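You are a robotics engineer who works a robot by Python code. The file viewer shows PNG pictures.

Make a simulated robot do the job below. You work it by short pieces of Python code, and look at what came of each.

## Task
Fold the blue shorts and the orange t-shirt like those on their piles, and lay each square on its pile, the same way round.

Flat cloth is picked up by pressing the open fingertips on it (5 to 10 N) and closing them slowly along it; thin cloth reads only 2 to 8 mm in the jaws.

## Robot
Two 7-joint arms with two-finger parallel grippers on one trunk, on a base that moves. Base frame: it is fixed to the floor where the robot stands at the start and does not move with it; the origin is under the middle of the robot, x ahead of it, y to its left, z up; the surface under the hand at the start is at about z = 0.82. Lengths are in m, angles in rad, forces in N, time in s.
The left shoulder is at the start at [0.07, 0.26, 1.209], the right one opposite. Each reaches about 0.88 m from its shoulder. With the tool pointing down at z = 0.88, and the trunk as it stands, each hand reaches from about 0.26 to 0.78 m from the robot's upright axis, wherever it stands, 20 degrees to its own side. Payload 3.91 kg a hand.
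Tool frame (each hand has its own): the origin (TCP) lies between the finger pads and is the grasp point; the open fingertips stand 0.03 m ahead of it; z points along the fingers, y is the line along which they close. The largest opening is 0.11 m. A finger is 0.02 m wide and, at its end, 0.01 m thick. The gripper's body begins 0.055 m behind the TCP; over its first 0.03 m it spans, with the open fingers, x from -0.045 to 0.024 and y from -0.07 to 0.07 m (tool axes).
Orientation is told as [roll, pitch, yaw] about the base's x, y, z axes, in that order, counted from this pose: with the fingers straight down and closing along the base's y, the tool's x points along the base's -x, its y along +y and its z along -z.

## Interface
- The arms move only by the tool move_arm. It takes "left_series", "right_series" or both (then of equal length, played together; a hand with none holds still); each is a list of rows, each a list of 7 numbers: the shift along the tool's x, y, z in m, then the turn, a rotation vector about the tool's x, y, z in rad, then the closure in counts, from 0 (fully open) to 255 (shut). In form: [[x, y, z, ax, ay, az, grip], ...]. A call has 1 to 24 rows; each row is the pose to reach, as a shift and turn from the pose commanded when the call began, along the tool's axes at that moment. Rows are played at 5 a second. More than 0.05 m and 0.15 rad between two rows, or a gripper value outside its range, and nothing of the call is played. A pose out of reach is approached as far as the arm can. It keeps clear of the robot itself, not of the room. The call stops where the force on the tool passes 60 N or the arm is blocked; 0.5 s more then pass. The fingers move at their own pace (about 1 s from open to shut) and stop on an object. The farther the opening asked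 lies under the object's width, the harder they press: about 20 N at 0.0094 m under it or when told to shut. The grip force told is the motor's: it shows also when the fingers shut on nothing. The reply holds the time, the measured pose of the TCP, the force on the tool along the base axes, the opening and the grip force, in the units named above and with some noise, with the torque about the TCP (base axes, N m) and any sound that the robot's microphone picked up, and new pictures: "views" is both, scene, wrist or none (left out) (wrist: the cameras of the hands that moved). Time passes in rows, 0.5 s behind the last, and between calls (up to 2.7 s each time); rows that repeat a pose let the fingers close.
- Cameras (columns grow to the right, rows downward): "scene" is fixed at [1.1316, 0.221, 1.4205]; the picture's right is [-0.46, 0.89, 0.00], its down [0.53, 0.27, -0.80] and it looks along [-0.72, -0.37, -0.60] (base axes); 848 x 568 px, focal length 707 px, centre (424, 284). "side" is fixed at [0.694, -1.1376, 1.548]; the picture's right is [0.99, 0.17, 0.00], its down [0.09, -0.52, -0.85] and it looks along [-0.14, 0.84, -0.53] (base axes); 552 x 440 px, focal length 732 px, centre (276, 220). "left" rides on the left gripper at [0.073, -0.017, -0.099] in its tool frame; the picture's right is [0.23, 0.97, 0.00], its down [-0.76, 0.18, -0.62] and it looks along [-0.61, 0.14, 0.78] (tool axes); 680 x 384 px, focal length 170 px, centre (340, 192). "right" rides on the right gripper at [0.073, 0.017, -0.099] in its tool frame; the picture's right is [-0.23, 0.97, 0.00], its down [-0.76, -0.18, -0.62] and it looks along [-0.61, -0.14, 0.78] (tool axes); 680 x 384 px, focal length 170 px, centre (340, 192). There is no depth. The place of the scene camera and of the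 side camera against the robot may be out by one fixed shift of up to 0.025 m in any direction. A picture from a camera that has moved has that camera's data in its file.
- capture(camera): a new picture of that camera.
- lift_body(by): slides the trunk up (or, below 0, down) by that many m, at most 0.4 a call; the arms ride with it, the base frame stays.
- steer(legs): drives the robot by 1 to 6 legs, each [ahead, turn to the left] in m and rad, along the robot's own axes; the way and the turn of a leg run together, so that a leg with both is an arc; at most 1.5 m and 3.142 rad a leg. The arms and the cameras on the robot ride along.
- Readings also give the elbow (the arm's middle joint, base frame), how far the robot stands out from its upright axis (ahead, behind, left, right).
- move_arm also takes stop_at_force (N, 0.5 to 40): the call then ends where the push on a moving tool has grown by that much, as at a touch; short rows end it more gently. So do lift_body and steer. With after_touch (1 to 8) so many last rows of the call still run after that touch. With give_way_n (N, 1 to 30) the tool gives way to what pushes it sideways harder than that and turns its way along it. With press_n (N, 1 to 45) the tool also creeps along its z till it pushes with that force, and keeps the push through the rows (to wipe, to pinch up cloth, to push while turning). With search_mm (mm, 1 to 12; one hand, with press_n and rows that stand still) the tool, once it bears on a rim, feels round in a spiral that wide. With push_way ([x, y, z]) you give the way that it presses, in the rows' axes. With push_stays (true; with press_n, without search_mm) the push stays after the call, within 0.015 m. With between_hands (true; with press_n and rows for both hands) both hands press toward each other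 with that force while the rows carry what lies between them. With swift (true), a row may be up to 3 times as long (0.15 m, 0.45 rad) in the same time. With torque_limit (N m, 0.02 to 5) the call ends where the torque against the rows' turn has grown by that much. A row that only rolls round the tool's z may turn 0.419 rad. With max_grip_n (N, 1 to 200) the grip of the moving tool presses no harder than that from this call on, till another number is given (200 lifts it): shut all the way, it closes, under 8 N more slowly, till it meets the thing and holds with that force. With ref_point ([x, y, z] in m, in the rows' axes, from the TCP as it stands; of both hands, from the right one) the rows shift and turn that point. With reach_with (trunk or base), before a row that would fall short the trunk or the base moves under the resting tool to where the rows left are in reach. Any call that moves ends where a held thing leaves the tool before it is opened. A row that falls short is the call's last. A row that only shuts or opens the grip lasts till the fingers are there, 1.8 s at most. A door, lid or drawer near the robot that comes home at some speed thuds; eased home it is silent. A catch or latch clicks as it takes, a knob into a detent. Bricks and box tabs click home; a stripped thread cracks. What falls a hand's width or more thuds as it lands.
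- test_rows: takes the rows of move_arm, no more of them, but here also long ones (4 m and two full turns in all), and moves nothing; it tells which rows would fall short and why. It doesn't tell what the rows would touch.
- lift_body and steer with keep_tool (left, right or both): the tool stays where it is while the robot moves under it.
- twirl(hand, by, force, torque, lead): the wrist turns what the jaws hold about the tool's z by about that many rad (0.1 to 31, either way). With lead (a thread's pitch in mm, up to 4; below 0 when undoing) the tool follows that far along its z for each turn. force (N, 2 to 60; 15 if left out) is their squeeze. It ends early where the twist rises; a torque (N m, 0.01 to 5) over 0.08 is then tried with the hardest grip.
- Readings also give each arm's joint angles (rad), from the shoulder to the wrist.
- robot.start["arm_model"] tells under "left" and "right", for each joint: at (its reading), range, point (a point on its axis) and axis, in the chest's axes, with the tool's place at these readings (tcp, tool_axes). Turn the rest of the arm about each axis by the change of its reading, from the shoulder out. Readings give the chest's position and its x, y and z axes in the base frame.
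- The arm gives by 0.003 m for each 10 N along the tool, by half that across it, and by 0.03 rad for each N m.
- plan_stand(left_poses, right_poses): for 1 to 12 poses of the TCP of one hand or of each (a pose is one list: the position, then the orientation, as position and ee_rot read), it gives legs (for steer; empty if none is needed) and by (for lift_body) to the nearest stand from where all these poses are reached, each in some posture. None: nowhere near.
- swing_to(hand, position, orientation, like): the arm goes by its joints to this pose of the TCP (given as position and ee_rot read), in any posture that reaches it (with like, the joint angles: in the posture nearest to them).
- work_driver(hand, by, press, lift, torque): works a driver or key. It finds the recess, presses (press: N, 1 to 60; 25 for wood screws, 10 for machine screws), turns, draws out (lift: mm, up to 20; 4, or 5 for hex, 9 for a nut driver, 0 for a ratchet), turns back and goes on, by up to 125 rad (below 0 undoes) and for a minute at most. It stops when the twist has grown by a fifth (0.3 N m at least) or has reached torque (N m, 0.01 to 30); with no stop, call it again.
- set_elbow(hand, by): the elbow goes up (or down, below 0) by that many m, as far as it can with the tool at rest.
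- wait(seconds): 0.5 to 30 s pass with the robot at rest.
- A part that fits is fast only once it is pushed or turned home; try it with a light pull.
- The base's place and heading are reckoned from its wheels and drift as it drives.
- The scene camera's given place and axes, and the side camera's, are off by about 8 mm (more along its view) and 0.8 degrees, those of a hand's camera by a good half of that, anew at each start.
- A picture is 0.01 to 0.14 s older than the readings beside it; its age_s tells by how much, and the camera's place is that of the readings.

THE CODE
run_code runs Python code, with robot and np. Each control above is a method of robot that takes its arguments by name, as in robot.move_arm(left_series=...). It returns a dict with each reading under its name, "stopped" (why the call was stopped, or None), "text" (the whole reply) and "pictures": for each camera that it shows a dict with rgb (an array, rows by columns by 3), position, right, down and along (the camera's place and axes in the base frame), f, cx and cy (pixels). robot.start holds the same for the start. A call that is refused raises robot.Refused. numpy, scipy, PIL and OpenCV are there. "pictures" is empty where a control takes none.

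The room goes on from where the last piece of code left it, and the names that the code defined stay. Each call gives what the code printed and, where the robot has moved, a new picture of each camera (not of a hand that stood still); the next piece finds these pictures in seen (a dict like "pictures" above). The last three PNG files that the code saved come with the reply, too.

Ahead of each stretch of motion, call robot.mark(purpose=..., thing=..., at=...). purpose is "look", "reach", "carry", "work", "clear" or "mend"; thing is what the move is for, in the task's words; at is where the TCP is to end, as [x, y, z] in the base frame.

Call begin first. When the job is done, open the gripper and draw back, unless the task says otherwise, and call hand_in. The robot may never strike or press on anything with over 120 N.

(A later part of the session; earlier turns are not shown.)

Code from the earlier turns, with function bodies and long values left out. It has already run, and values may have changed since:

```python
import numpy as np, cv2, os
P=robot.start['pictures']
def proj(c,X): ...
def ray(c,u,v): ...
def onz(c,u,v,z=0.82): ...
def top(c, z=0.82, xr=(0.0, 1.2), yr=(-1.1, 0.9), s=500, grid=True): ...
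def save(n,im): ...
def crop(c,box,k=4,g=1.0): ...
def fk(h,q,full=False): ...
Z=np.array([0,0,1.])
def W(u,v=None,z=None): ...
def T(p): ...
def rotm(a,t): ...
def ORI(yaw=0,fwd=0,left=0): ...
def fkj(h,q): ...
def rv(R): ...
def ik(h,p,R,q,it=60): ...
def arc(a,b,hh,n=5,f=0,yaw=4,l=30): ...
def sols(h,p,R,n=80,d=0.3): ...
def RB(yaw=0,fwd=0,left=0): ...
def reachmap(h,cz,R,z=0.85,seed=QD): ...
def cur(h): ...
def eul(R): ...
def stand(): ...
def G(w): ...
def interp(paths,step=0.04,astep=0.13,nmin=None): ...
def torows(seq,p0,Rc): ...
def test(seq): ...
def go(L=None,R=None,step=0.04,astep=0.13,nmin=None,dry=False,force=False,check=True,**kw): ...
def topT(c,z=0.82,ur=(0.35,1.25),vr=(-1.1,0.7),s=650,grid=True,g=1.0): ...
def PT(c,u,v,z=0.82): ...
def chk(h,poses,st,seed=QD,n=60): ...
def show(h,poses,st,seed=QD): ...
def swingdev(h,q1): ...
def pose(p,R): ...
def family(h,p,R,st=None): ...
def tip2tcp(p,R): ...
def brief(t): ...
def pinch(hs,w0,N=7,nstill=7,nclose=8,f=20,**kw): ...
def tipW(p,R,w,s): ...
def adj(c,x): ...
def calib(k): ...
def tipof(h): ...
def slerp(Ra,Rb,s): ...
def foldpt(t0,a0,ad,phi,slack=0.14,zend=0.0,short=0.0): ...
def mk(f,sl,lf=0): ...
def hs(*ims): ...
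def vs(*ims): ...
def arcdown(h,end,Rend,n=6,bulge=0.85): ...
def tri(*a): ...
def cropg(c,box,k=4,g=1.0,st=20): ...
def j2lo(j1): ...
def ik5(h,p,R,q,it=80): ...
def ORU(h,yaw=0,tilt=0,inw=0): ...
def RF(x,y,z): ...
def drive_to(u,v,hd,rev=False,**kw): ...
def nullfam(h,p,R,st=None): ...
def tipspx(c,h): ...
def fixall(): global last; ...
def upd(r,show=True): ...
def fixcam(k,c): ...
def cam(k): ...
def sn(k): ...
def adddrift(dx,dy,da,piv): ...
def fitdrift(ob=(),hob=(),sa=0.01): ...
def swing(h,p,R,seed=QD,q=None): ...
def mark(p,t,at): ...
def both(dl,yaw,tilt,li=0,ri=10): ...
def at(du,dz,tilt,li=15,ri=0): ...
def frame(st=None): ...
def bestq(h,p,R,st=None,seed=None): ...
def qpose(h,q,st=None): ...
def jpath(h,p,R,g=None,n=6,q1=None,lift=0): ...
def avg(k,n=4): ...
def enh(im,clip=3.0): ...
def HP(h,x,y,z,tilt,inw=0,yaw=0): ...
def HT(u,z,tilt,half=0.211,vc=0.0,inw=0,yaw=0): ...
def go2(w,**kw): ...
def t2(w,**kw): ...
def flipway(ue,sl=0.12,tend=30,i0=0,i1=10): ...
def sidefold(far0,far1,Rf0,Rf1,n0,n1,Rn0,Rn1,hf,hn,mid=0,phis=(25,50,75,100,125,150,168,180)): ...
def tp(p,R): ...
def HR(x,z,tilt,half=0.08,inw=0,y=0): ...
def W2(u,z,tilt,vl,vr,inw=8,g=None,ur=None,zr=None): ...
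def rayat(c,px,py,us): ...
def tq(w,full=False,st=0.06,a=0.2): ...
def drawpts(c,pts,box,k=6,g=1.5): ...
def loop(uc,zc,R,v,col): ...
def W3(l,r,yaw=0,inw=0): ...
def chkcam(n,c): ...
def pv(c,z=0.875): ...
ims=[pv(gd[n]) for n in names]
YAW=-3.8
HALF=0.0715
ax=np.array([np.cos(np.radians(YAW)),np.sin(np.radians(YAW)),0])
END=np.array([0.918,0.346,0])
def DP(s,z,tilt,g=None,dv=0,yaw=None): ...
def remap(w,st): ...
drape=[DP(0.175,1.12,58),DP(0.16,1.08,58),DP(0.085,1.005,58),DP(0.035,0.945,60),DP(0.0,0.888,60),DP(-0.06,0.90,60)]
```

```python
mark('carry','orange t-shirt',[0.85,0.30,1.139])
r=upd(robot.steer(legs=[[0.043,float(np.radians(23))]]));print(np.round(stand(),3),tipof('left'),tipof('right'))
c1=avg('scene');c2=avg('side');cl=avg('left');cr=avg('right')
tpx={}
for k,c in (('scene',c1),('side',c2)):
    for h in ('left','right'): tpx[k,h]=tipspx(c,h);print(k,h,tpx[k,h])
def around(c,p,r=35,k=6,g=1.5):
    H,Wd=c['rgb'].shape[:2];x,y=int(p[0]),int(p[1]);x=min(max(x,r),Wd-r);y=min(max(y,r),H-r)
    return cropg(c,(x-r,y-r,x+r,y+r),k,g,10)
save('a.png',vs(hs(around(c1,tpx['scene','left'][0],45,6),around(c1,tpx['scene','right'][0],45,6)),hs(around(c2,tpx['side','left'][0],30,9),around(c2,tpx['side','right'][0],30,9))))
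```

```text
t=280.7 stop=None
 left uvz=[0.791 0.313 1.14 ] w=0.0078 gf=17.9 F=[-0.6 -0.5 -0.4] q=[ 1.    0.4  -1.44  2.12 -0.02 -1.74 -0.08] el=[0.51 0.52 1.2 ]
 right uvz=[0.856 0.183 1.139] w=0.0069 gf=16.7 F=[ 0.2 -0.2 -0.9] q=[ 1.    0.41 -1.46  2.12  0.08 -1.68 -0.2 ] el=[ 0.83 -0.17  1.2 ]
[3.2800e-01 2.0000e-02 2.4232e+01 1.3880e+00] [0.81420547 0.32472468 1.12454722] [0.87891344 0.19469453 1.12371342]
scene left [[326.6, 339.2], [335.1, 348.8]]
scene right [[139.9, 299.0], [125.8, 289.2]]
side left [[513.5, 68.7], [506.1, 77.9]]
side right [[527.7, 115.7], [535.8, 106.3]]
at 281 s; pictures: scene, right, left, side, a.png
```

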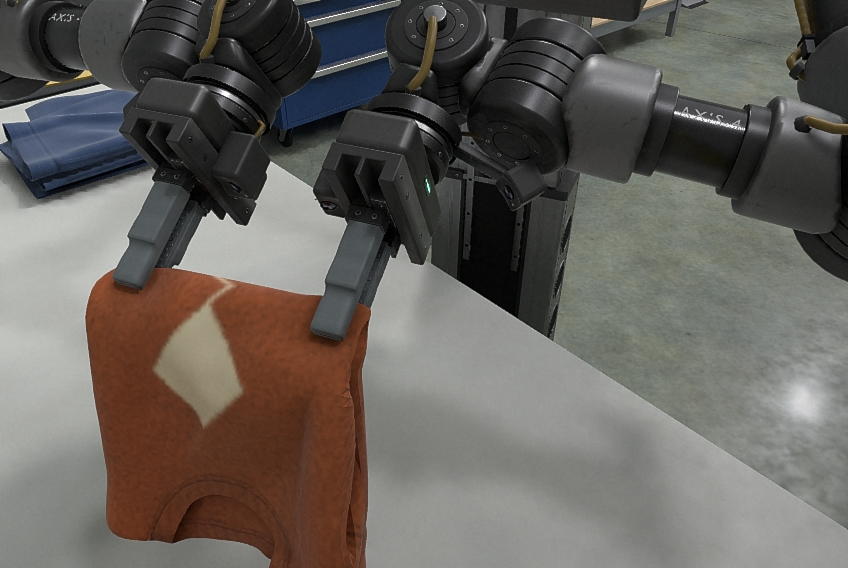

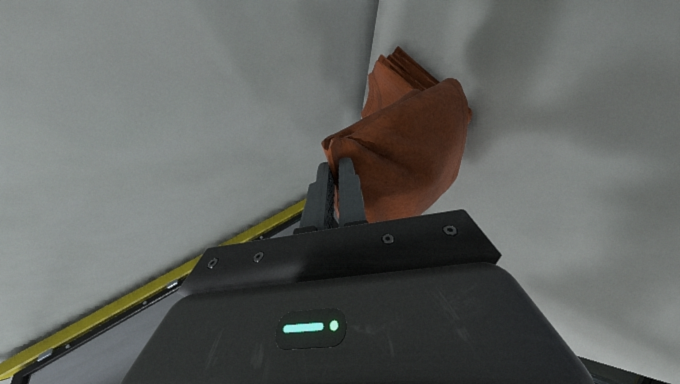

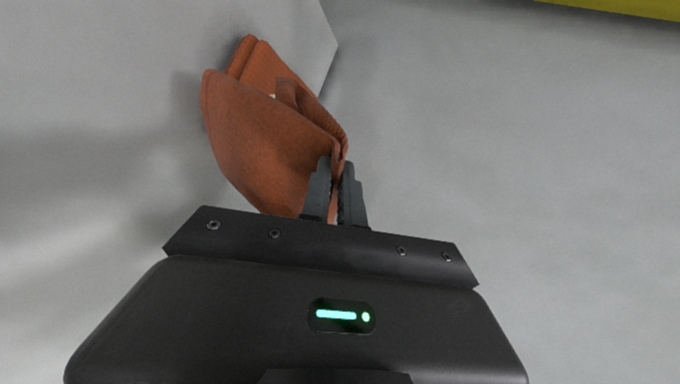

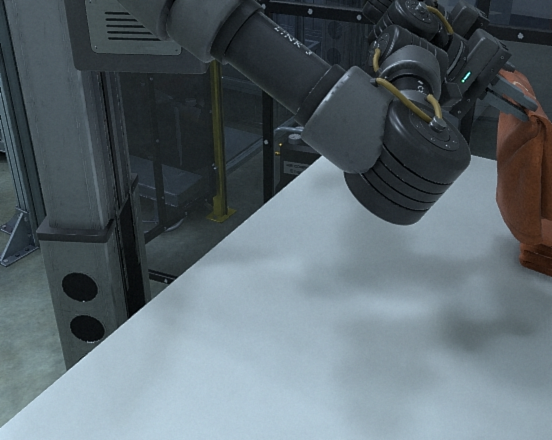

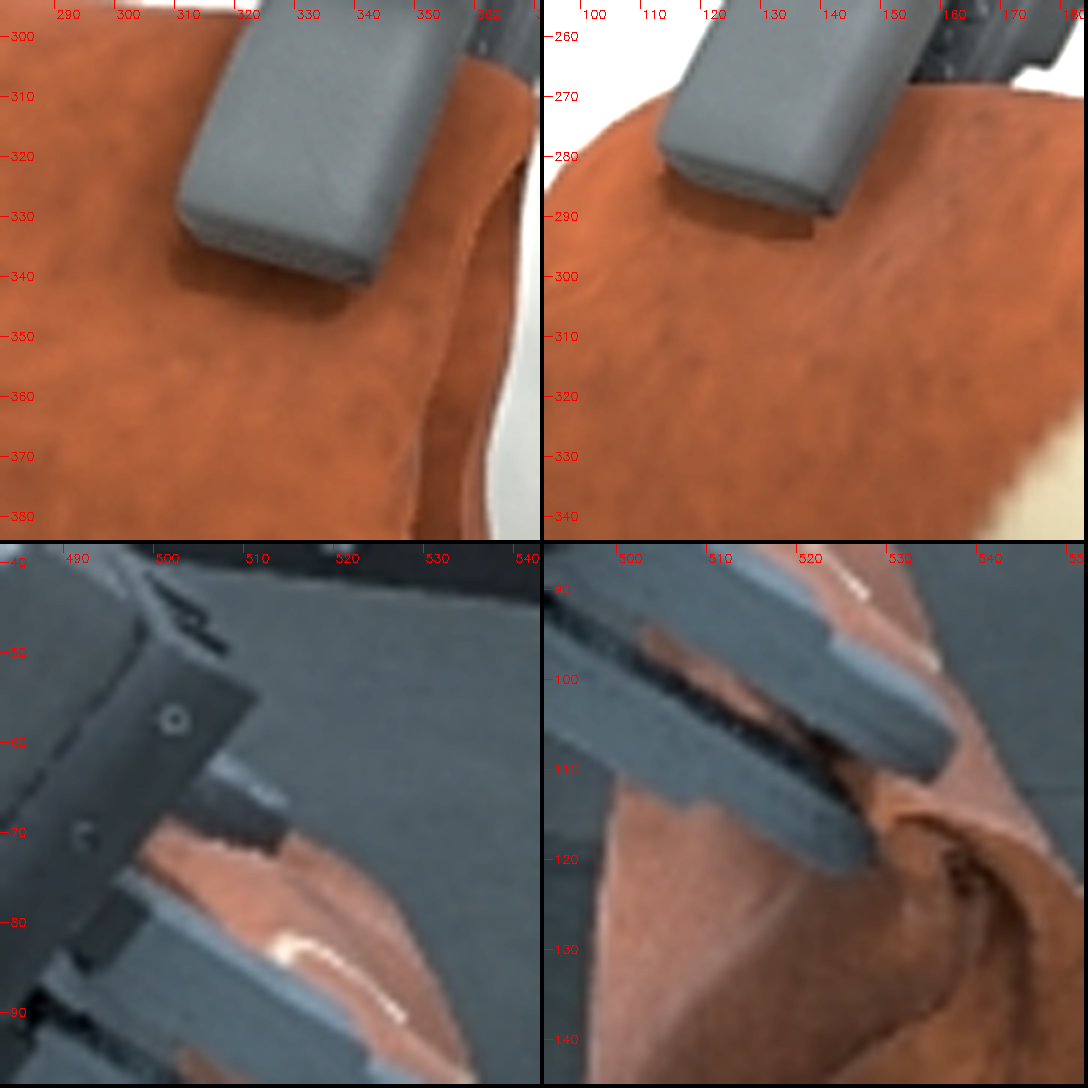

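```python
fitdrift([('scene','left',1,(327.3,336)),('scene','right',-1,(128,285)),('side','right',1,(527.5,117.3)),('side','right',-1,(536.3,107)),('side','left',1,(514.3,69.3))],sa=0.02)
print(np.round(stand(),3))
cl=avg('left');cr=avg('right')
PILE=[(0.908,0.443),(1.122,0.432),(1.106,0.24),(0.893,0.254)]
def outl(c,box,k=5,g=1.5,z=0.875):
    im=cropg(c,box,k,g,20).copy()
    for zz,col in ((z,(0,255,0)),(0.82,(0,200,255))):
        ps=[proj(c,W([u,v,zz]))[0] for u,v in PILE]
        for i in range(4):
            a,b=ps[i],ps[(i+1)%4];cv2.line(im,(int((a[0]-box[0])*k),int((a[1]-box[1])*k)),(int((b[0]-box[0])*k),int((b[1]-box[1])*k)),col,1)
    return im
save('a.png',hs(outl(cl,(190,20,360,180)),outl(cr,(320,20,490,180))))
```

```text
drift [-0.0022 -0.0007] -0.13 [-0.4  0.4 -0.7  1.2 -0.9 -0.9 -1.4 -0.3 -1.3 -0.3 -0.   0.  -0.1]
[3.2600e-01 1.9000e-02 2.4101e+01 1.3880e+00]
at 281 s; pictures: a.png
```

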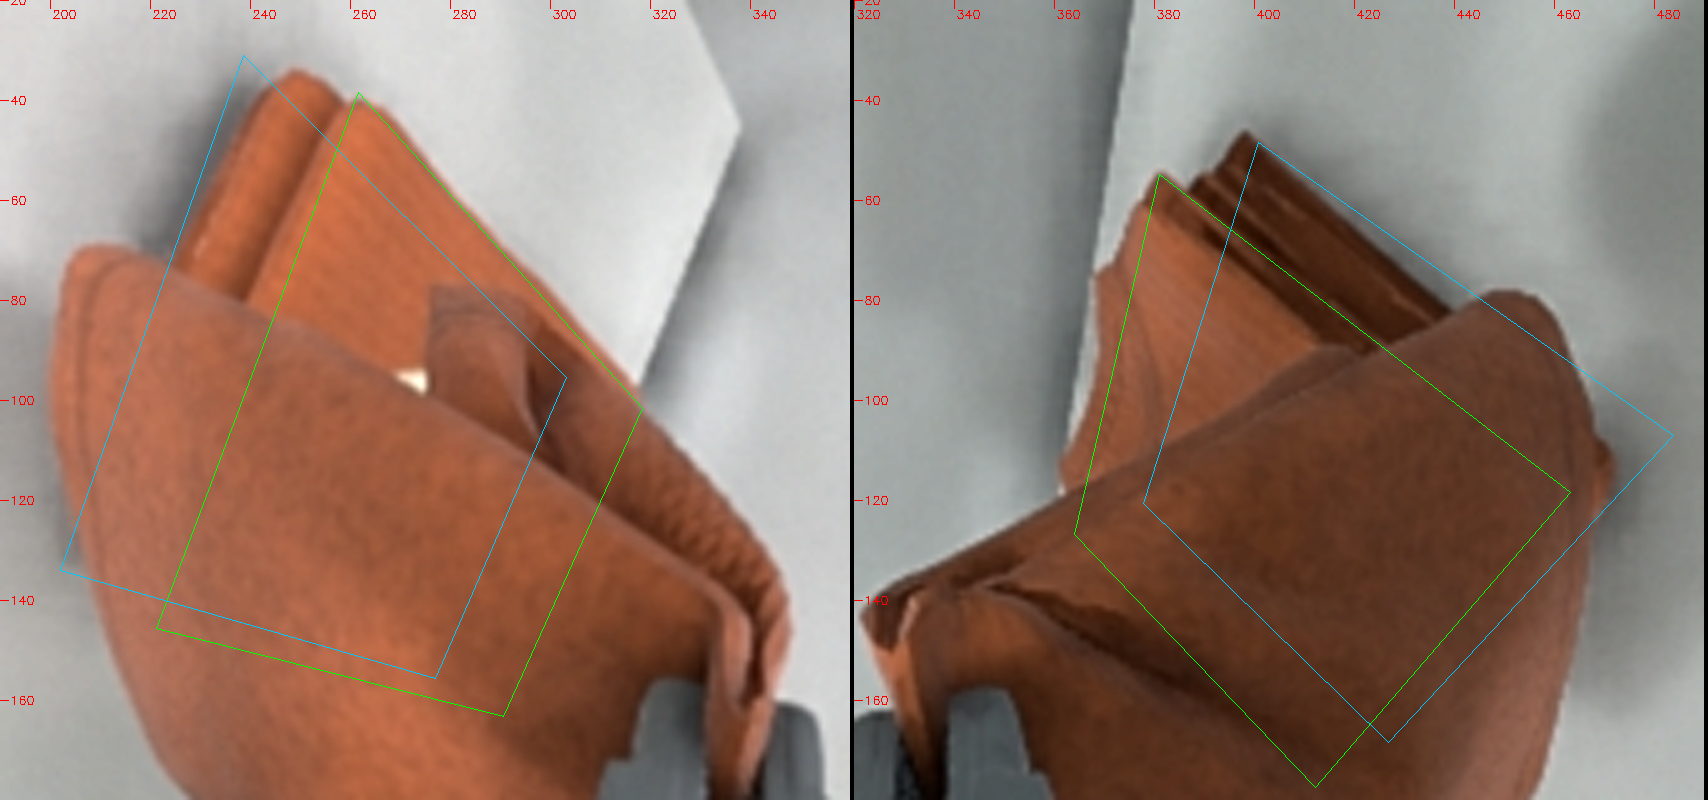

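```python
w=[DP(0.04,1.135,59,255,dv=-0.025,yaw=8),DP(0.13,1.132,58,255,yaw=-2),DP(0.162,1.115,57,255)]
s=tq(w+drape[2:],st=0.04,a=0.15);print(s)
if s[1]=='ok':
    mark('carry','orange t-shirt',w[-1][0][0])
    r=go2(w,step=[0.028,0.025,0.015],astep=0.07)
    cl=avg('left');cr=avg('right')
    save('a.png',hs(outl(cl,(150,20,370,230),4),outl(cr,(310,20,530,230),4)))
    print(tipof('left'),tipof('right'))
```

```text
(18, 'ok')
t=284.7 stop=None
 left uvz=[1.059 0.409 1.132] w=0.0078 gf=17.6 F=[-0.4 -0.1 -0.4] q=[ 1.04  0.   -0.48  0.8  -0.51 -0.62 -1.01] el=[0.6  0.42 1.22]
 right uvz=[1.049 0.266 1.131] w=0.0069 gf=16.8 F=[-0.2 -0.2 -0.1] q=[ 1.1   0.   -1.19  1.04  0.1  -1.48 -0.23] el=[ 0.8  -0.02  1.23]
[1.08370015 0.40704194 1.11519016] [1.07439119 0.26418635 1.11489096]
at 286 s; pictures: scene, right, left, side, a.png
```

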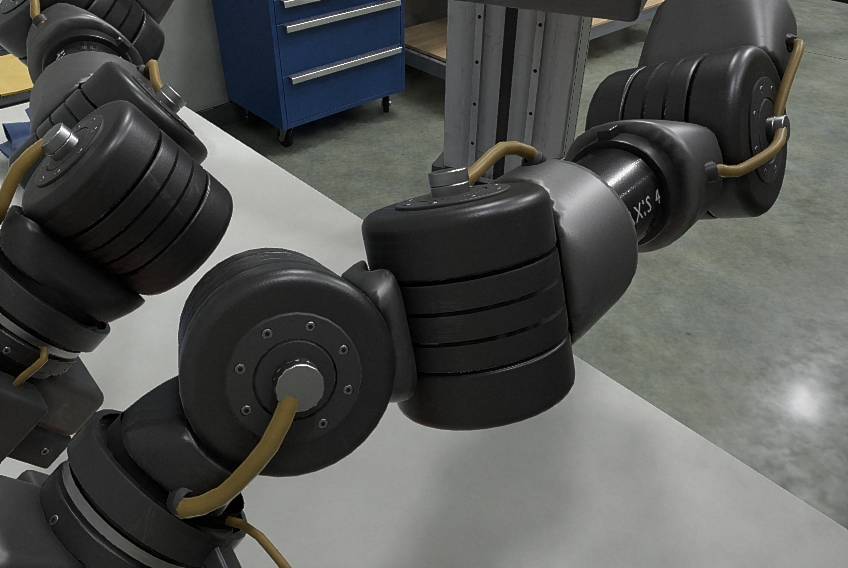

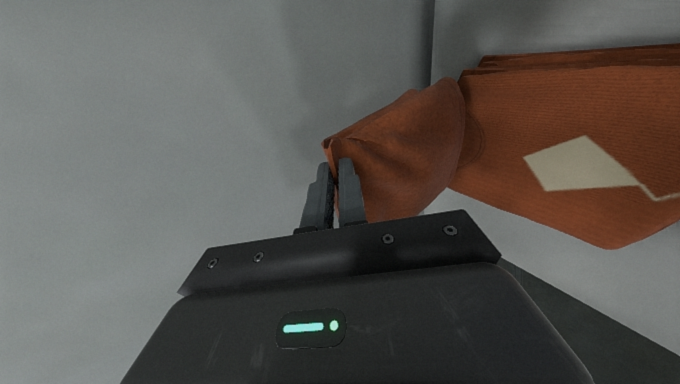

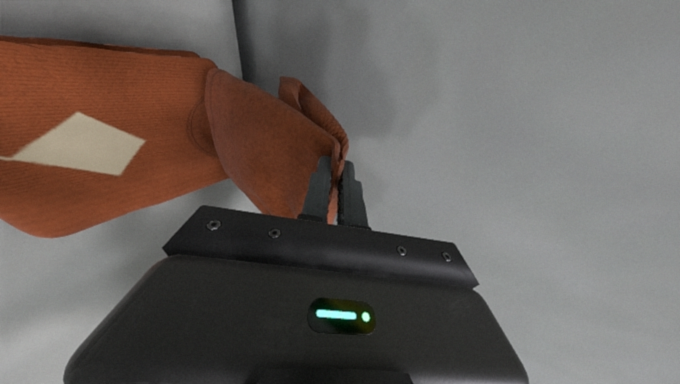

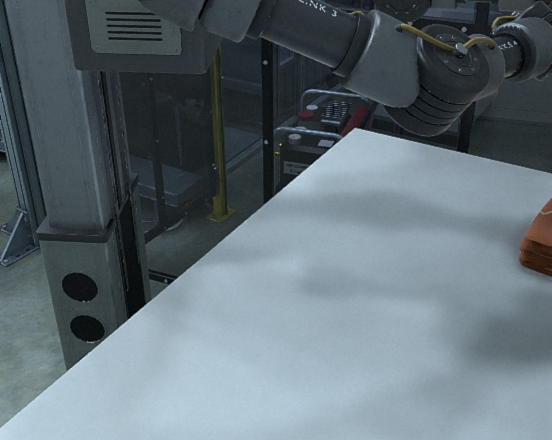

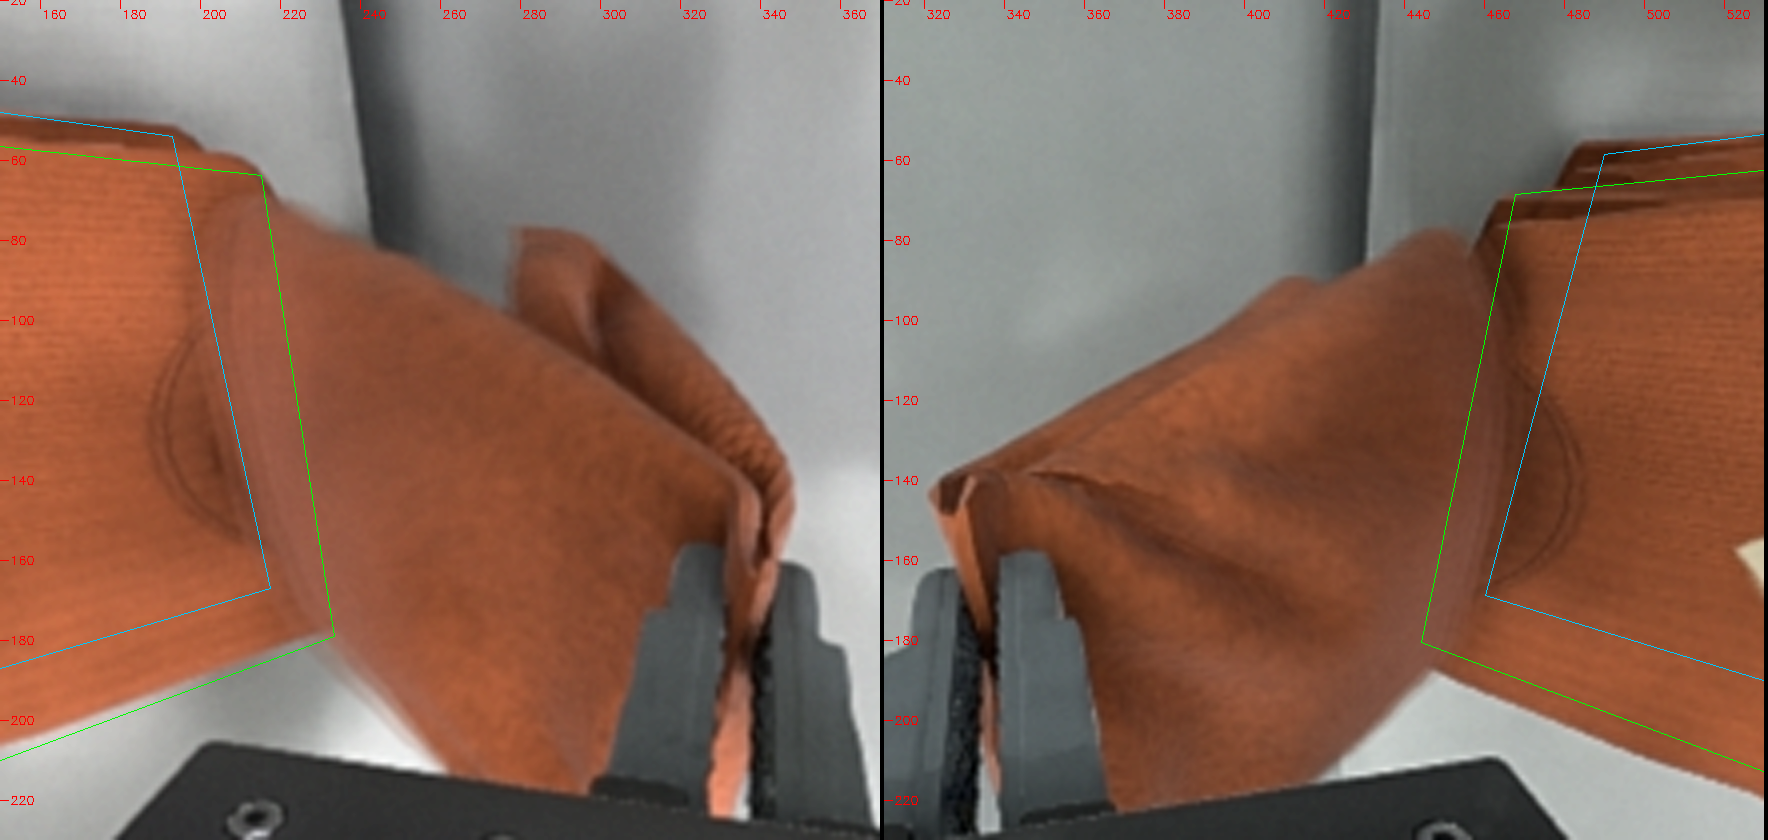

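```python
cl=cam('left');cr=cam('right')
save('a.png',hs(topT(cl,0.875,(0.85,1.19),(0.18,0.52),2200,g=1.3),topT(cr,0.875,(0.85,1.19),(0.18,0.52),2200,g=1.3)))
print('kite top',tri((cl,145,141),(cr,524,157)),'kite L',tri((cl,79,112),(cr,544,191)),'kite R',tri((cl,122,175),(cr,586,135)),'kite bottom',tri((cl,10,159),(cr,638,183)))
print('hem',tri((cl,212,68),(cr,432,203)),PT(cl,212,68,0.893),PT(cr,448,77,0.903))
```

```text
kite top (array([1.018, 0.35 , 0.88 ]), np.float64(0.0014)) kite L (array([0.987, 0.39 , 0.883]), np.float64(0.0015)) kite R (array([0.981, 0.316, 0.879]), np.float64(0.0003)) kite bottom (array([0.934, 0.358, 0.88 ]), np.float64(0.0014))
hem (array([1.095, 0.438, 0.938]), np.float64(0.0082)) [1.108 0.431 0.893] [1.115 0.242 0.903]
at 286 s; pictures: a.png
```

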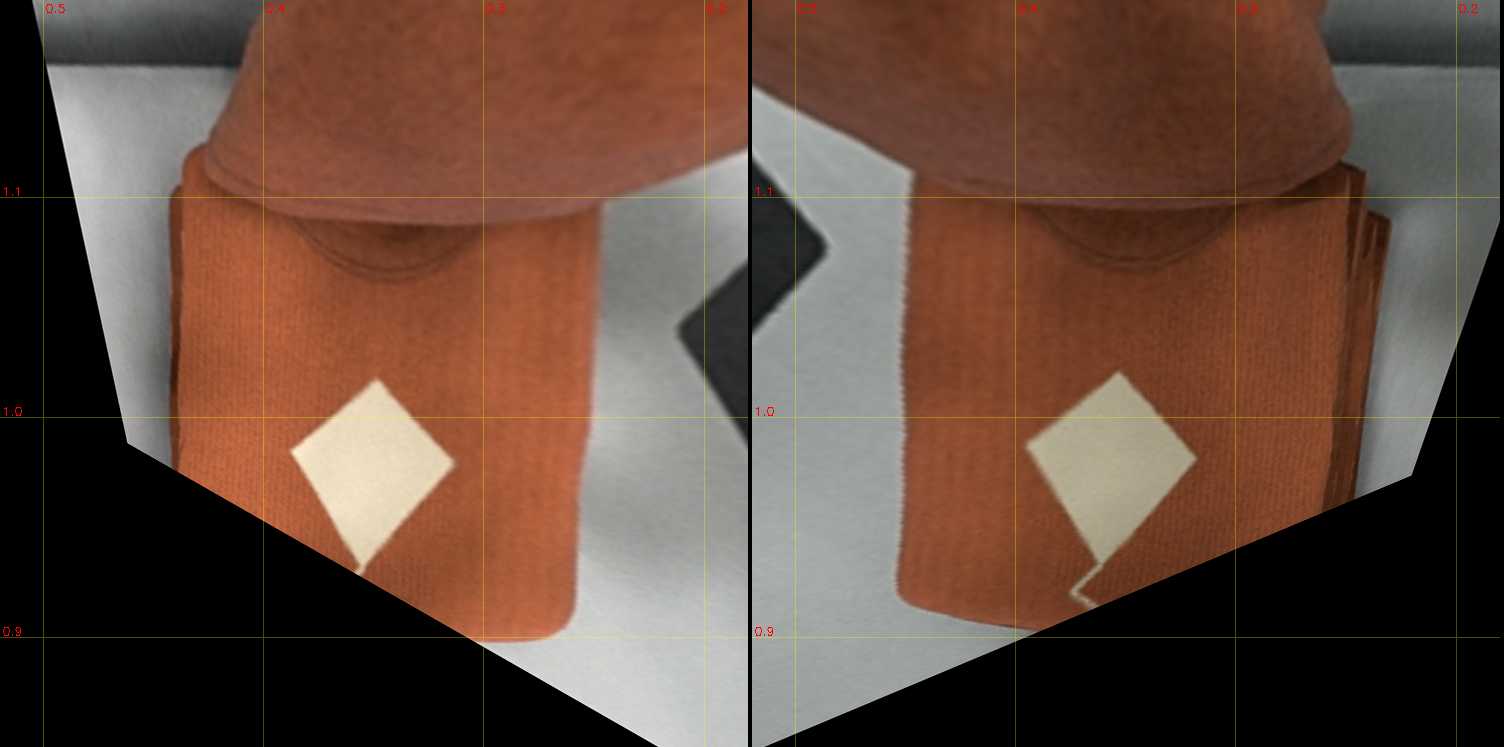

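```python
YAW=-3.6;ax=np.array([np.cos(np.radians(YAW)),np.sin(np.radians(YAW)),0]);END=np.array([0.916,0.351,0])
PILE=[(0.912,0.448),(1.125,0.441),(1.113,0.248),(0.897,0.260)]
w=[DP(0.186,1.112,58,255),DP(0.184,1.100,58,255),DP(0.158,1.078,58,255),DP(0.098,1.030,59,255),DP(0.05,0.975,60,255)]
s=tq(w+[DP(0,0.895,60)],st=0.03,a=0.15);print(s)
if s[1]=='ok':
    mark('carry','orange t-shirt',DP(0,0.895,60)[0][0])
    r=go2(w,step=[0.01,0.008,0.014,0.018,0.018],astep=0.07)
    cl=avg('left');cr=avg('right');c2=avg('side')
    save('a.png',hs(outl(cl,(200,20,440,230),4,z=0.881),outl(cr,(240,20,480,230),4,z=0.881)))
    save('b.png',hs(topT(cl,0.885,(0.85,1.19),(0.18,0.52),2200,g=1.3),topT(cr,0.885,(0.85,1.19),(0.18,0.52),2200,g=1.3)))
```

```text
(14, 'ok')
t=291.0 stop=None
 left uvz=[0.945 0.422 0.99 ] w=0.0078 gf=17.9 F=[-0.2 -0.3 -0.2] q=[ 0.61  0.19 -0.52  1.19 -0.38 -0.51 -1.06] el=[0.47 0.44 1.1 ]
 right uvz=[0.936 0.279 0.99 ] w=0.0069 gf=16.9 F=[ 0.1  0.3 -0.5] q=[ 0.96 -0.08 -1.6   1.03  0.29 -1.52  0.02] el=[ 0.75 -0.01  1.17]
at 291 s; pictures: scene, right, left, side, a.png, b.png
```

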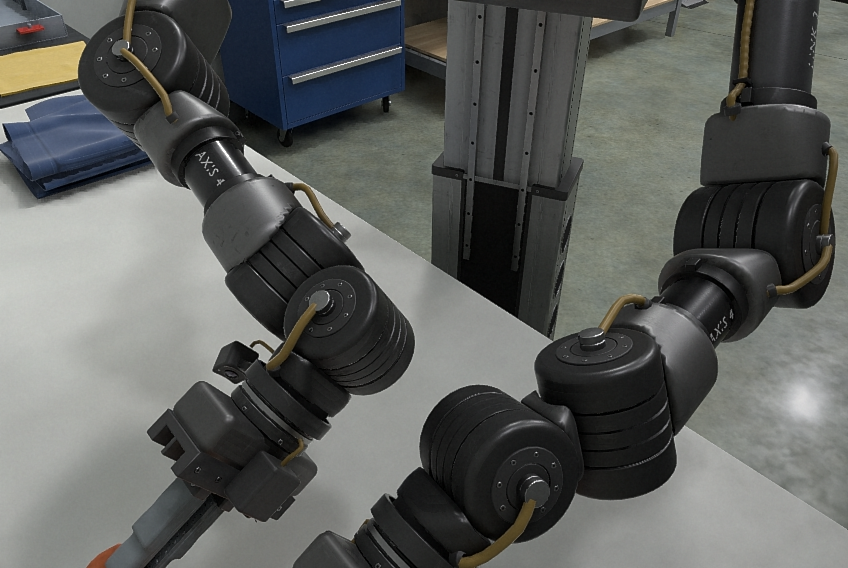

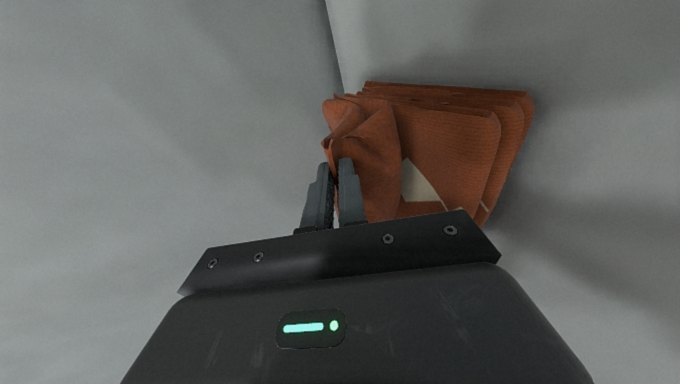

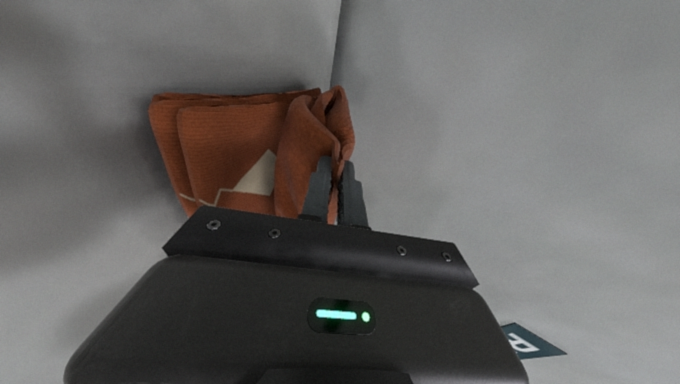

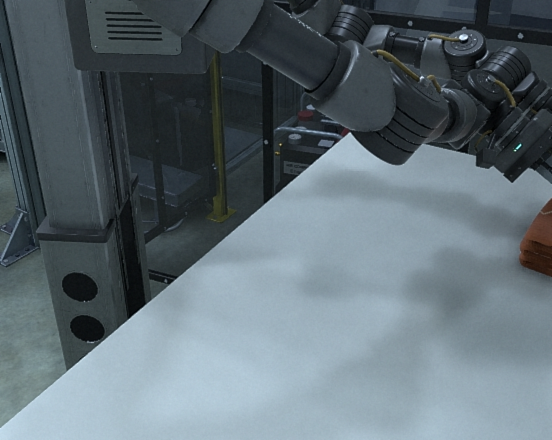

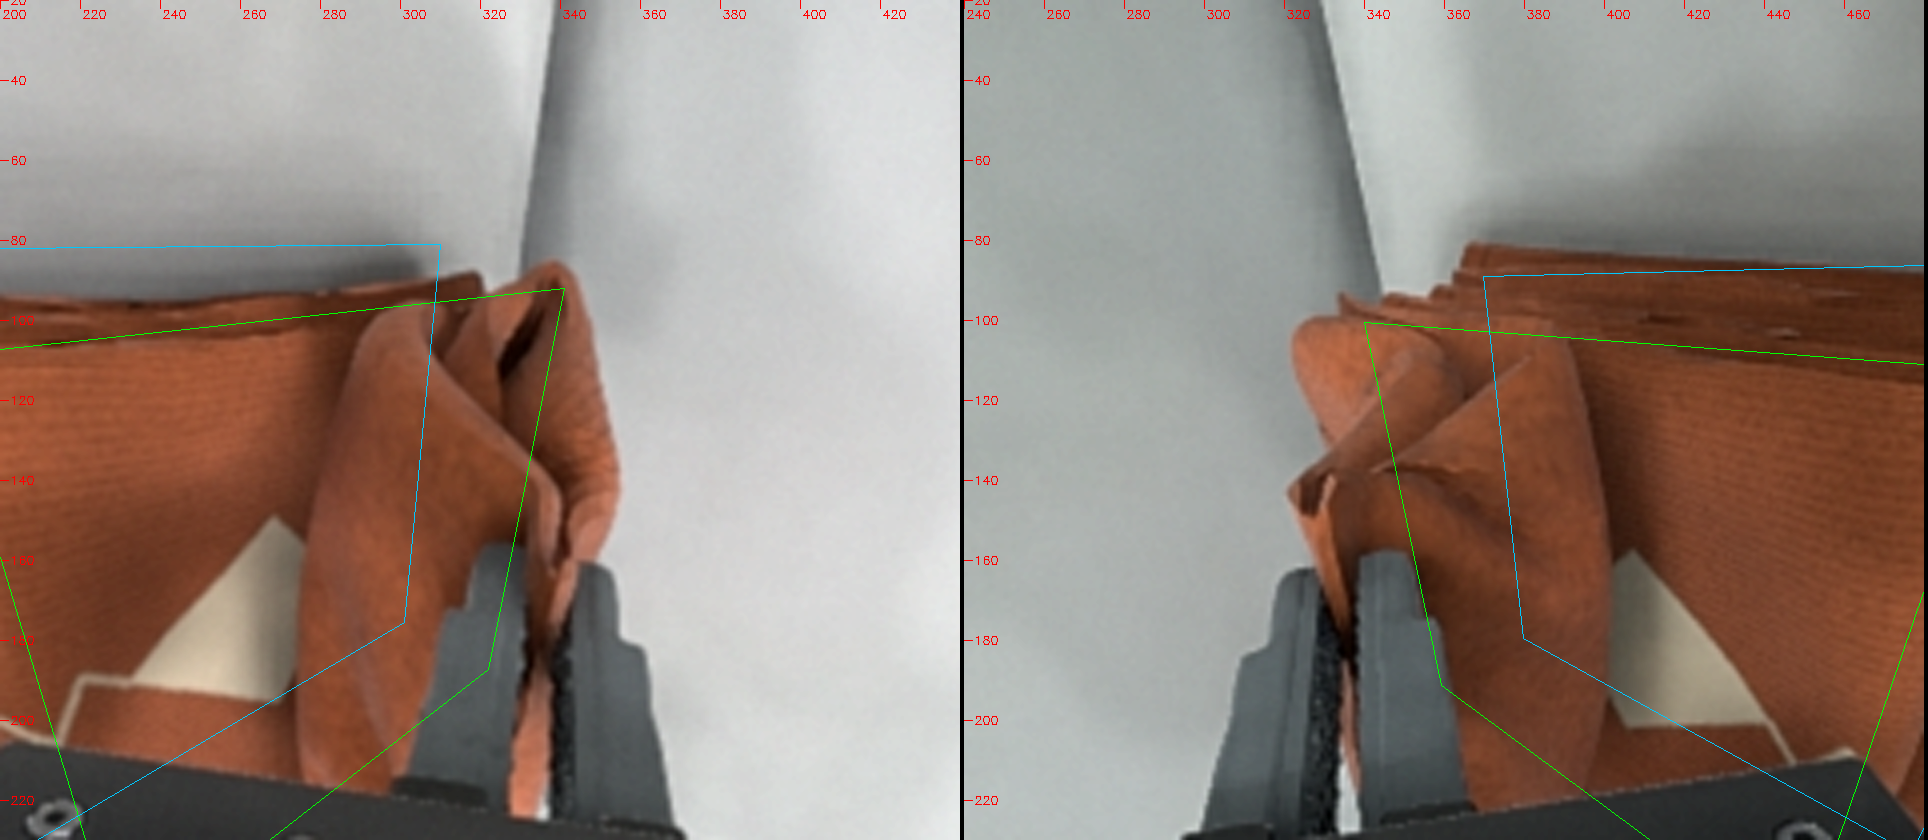

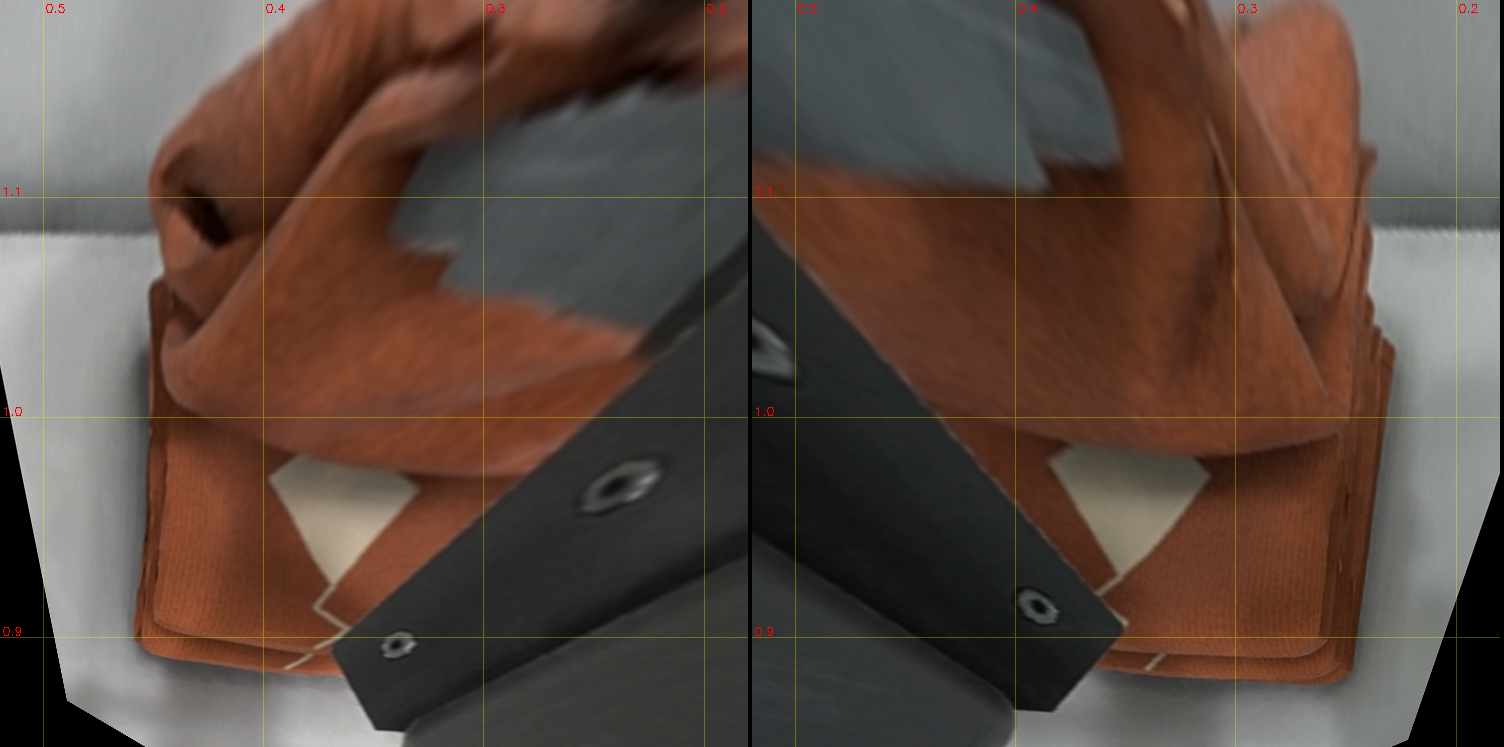

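```python
w=[DP(0.027,0.937,61,255),DP(0.008,0.908,62,255),DP(0.002,0.898,62,255)]
mark('carry','orange t-shirt',w[-1][0][0])
r=go2(w,step=[0.015,0.012,0.006],astep=0.07)
cl=avg('left');cr=avg('right');c2=avg('side');c1=avg('scene')
save('a.png',hs(outl(cl,(240,70,420,230),5,z=0.881),outl(cr,(250,70,430,230),5,z=0.881)))
save('b.png',cropg(c2,(460,160,552,290),7,1.6,10))
```

```text
t=293.4 stop=None
 left uvz=[0.896 0.424 0.913] w=0.0078 gf=17.5 F=[-0.1 -0.5  0.8] q=[ 0.47  0.23 -0.56  1.16 -0.25 -0.32 -1.13] el=[0.43 0.43 1.07]
 right uvz=[0.887 0.281 0.913] w=0.0069 gf=17.2 F=[ 0.3 -0.1  1.9] q=[ 0.85 -0.19 -1.78  0.81  0.34 -1.44  0.15] el=[0.7  0.02 1.14]
at 293 s; pictures: scene, right, left, side, a.png, b.png
```

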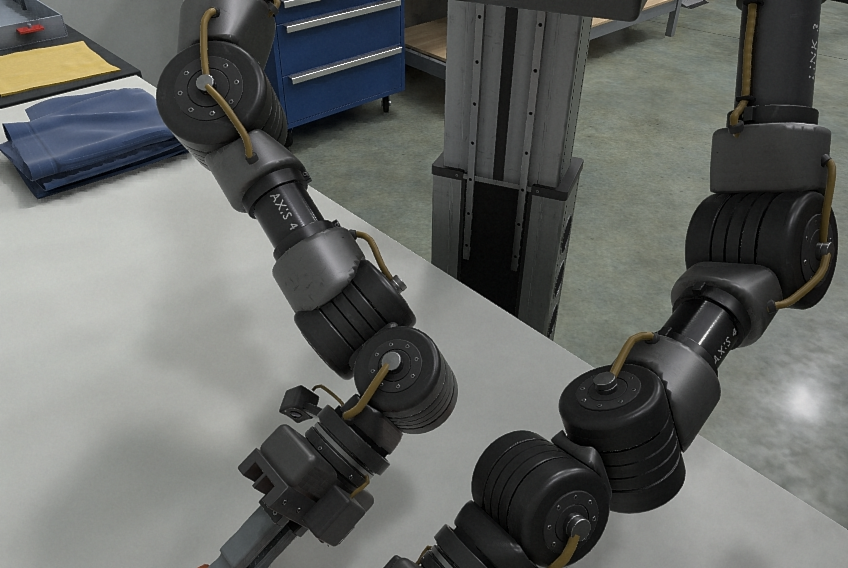

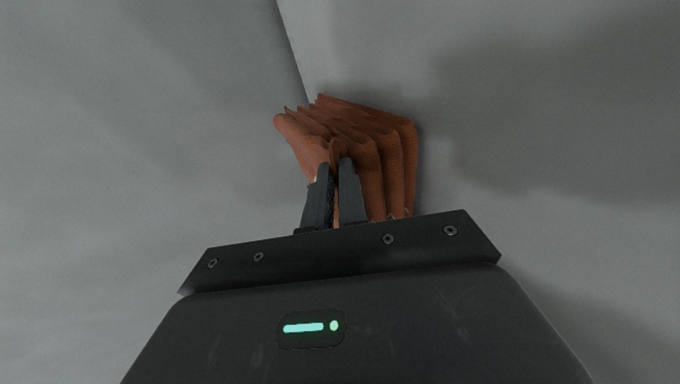

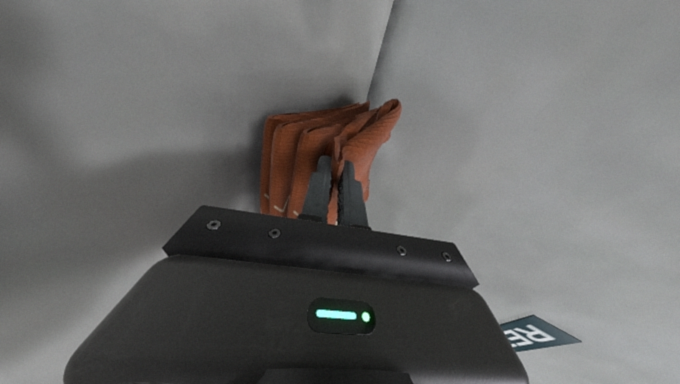

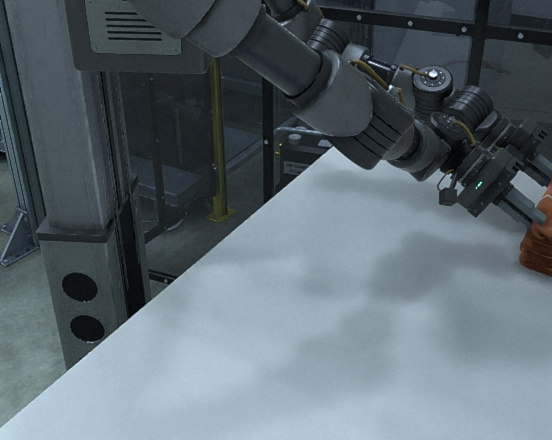

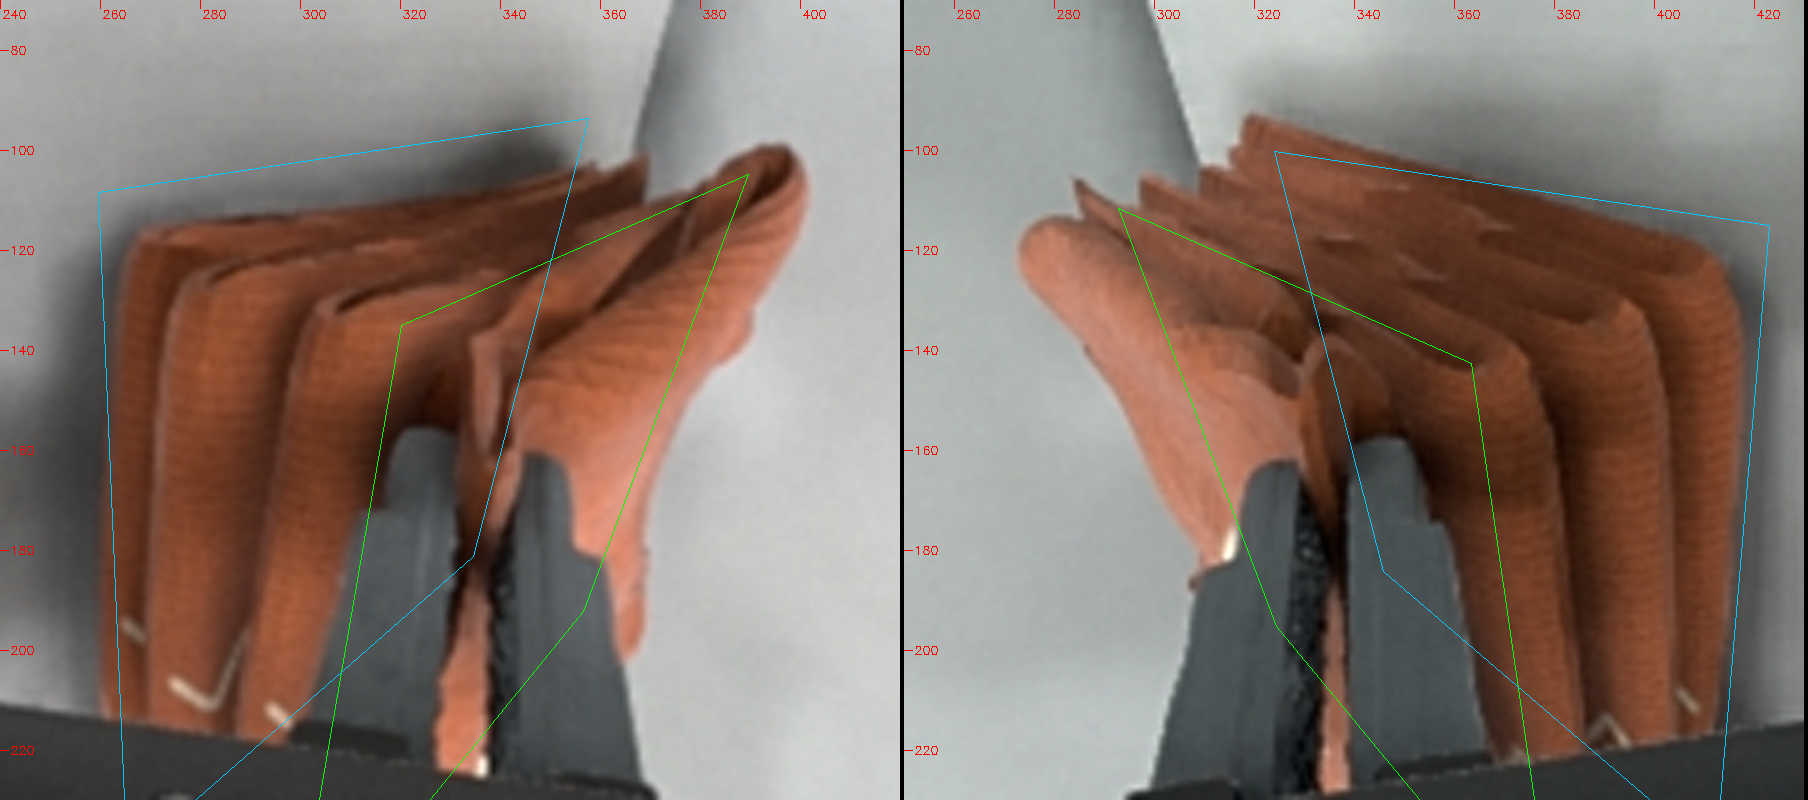

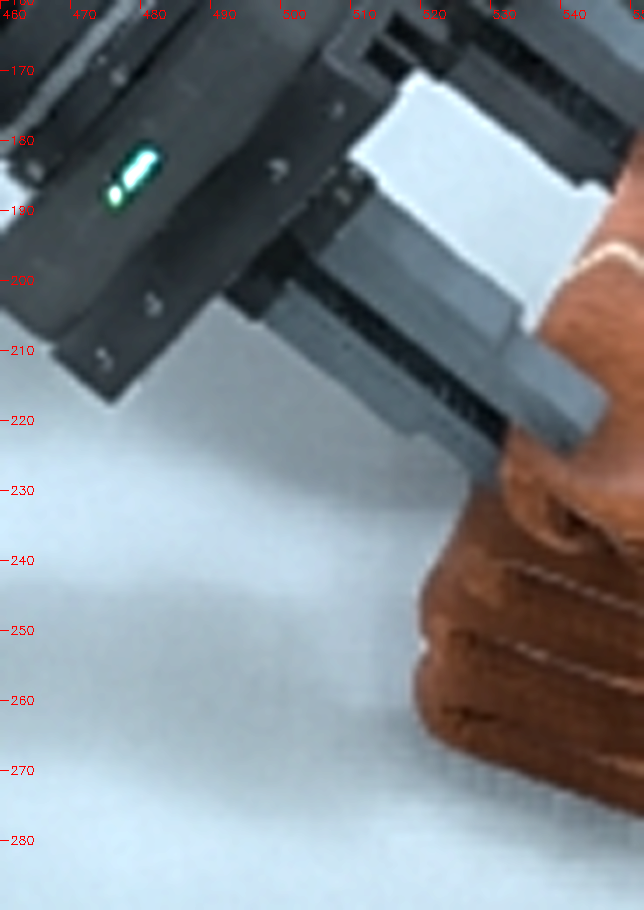

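```python
print('my fold R',tri((c2,531.5,229),(cr,333,138)),'pile top R',tri((c2,524,241),(cr,370,138)),'2nd',tri((c2,520,246),(cr,396,131)),'3rd',tri((c2,519.5,259),(cr,412,121)))
print('my fold L',PT(cl,336,138,0.90),PT(cl,336,138,0.905),'pile L',PT(cl,302,133,0.872),PT(cl,277,126,0.853),PT(cl,266,118,0.833))
print('tail',tri((cl,336,223),(c2,547,195)))
print(tipof('left'),tipof('right'))
print('shL',rayat(cl,396,100,(0.90,0.91,0.92,0.93)));print('shR',rayat(cr,277,116,(0.90,0.91,0.92)))
```

```text
my fold R (array([0.905, 0.251, 0.901]), np.float64(0.001)) pile top R (array([0.897, 0.258, 0.873]), np.float64(0.0012)) 2nd (array([0.891, 0.261, 0.857]), np.float64(0.002)) 3rd (array([0.896, 0.26 , 0.834]), np.float64(0.0002))
my fold L [0.899 0.457 0.9  ] [0.889 0.462 0.905] pile L [0.902 0.449 0.872] [0.897 0.448 0.853] [0.906 0.446 0.833]
tail (array([0.907, 0.366, 0.91 ]), np.float64(0.0043))
[0.92213812 0.42199525 0.8990661 ] [0.91297806 0.27927027 0.89856018]
shL [[1.056, 0.462, 0.9], [0.999, 0.471, 0.91], [0.941, 0.48, 0.92], [0.884, 0.49, 0.93]]
shR [[1.192, 0.254, 0.9], [1.101, 0.245, 0.91], [1.009, 0.235, 0.92]]
at 293 s; pictures: none, as the robot has not moved
```

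```python
w=[DP(-0.002,0.898,62,255),DP(0.002,0.908,62,G(0.03)),DP(-0.04,0.908,62,G(0.032)),DP(-0.065,0.95,58,G(0.04)),DP(-0.05,1.04,50,G(0.06))]
s=tq(w,st=0.03,a=0.15);print(s)
if s[1]=='ok':
    mark('clear','orange t-shirt',w[-1][0][0])
    r=go2(w,step=[0.01,0.01,0.011,0.025,0.032],nmin=[1,5,3,2,2])
    cl=avg('left');cr=avg('right');c2=avg('side');c1=avg('scene')
    save('a.png',hs(outl(cl,(200,20,420,230),4,z=0.881),outl(cr,(260,20,480,230),4,z=0.881)))
    save('b.png',hs(topT(cl,0.905,(0.85,1.19),(0.18,0.52),2200,g=1.3),topT(cr,0.905,(0.85,1.19),(0.18,0.52),2200,g=1.3)))
```

```text
(10, 'ok')
t=298.5 stop=None
 left uvz=[0.848 0.427 1.059] w=0.0603 gf=0.0 F=[-0.1 -0.4  0.2] q=[ 0.57  0.34 -0.38  1.68 -0.96 -0.89 -0.54] el=[0.43 0.48 1.1 ]
 right uvz=[0.839 0.285 1.059] w=0.0597 gf=0.0 F=[ 0.5 -0.1 -0.5] q=[ 0.85 -0.1  -1.17  1.41 -0.48 -1.9   0.41] el=[ 0.73 -0.01  1.15]
at 299 s; pictures: scene, right, left, side, a.png, b.png
```

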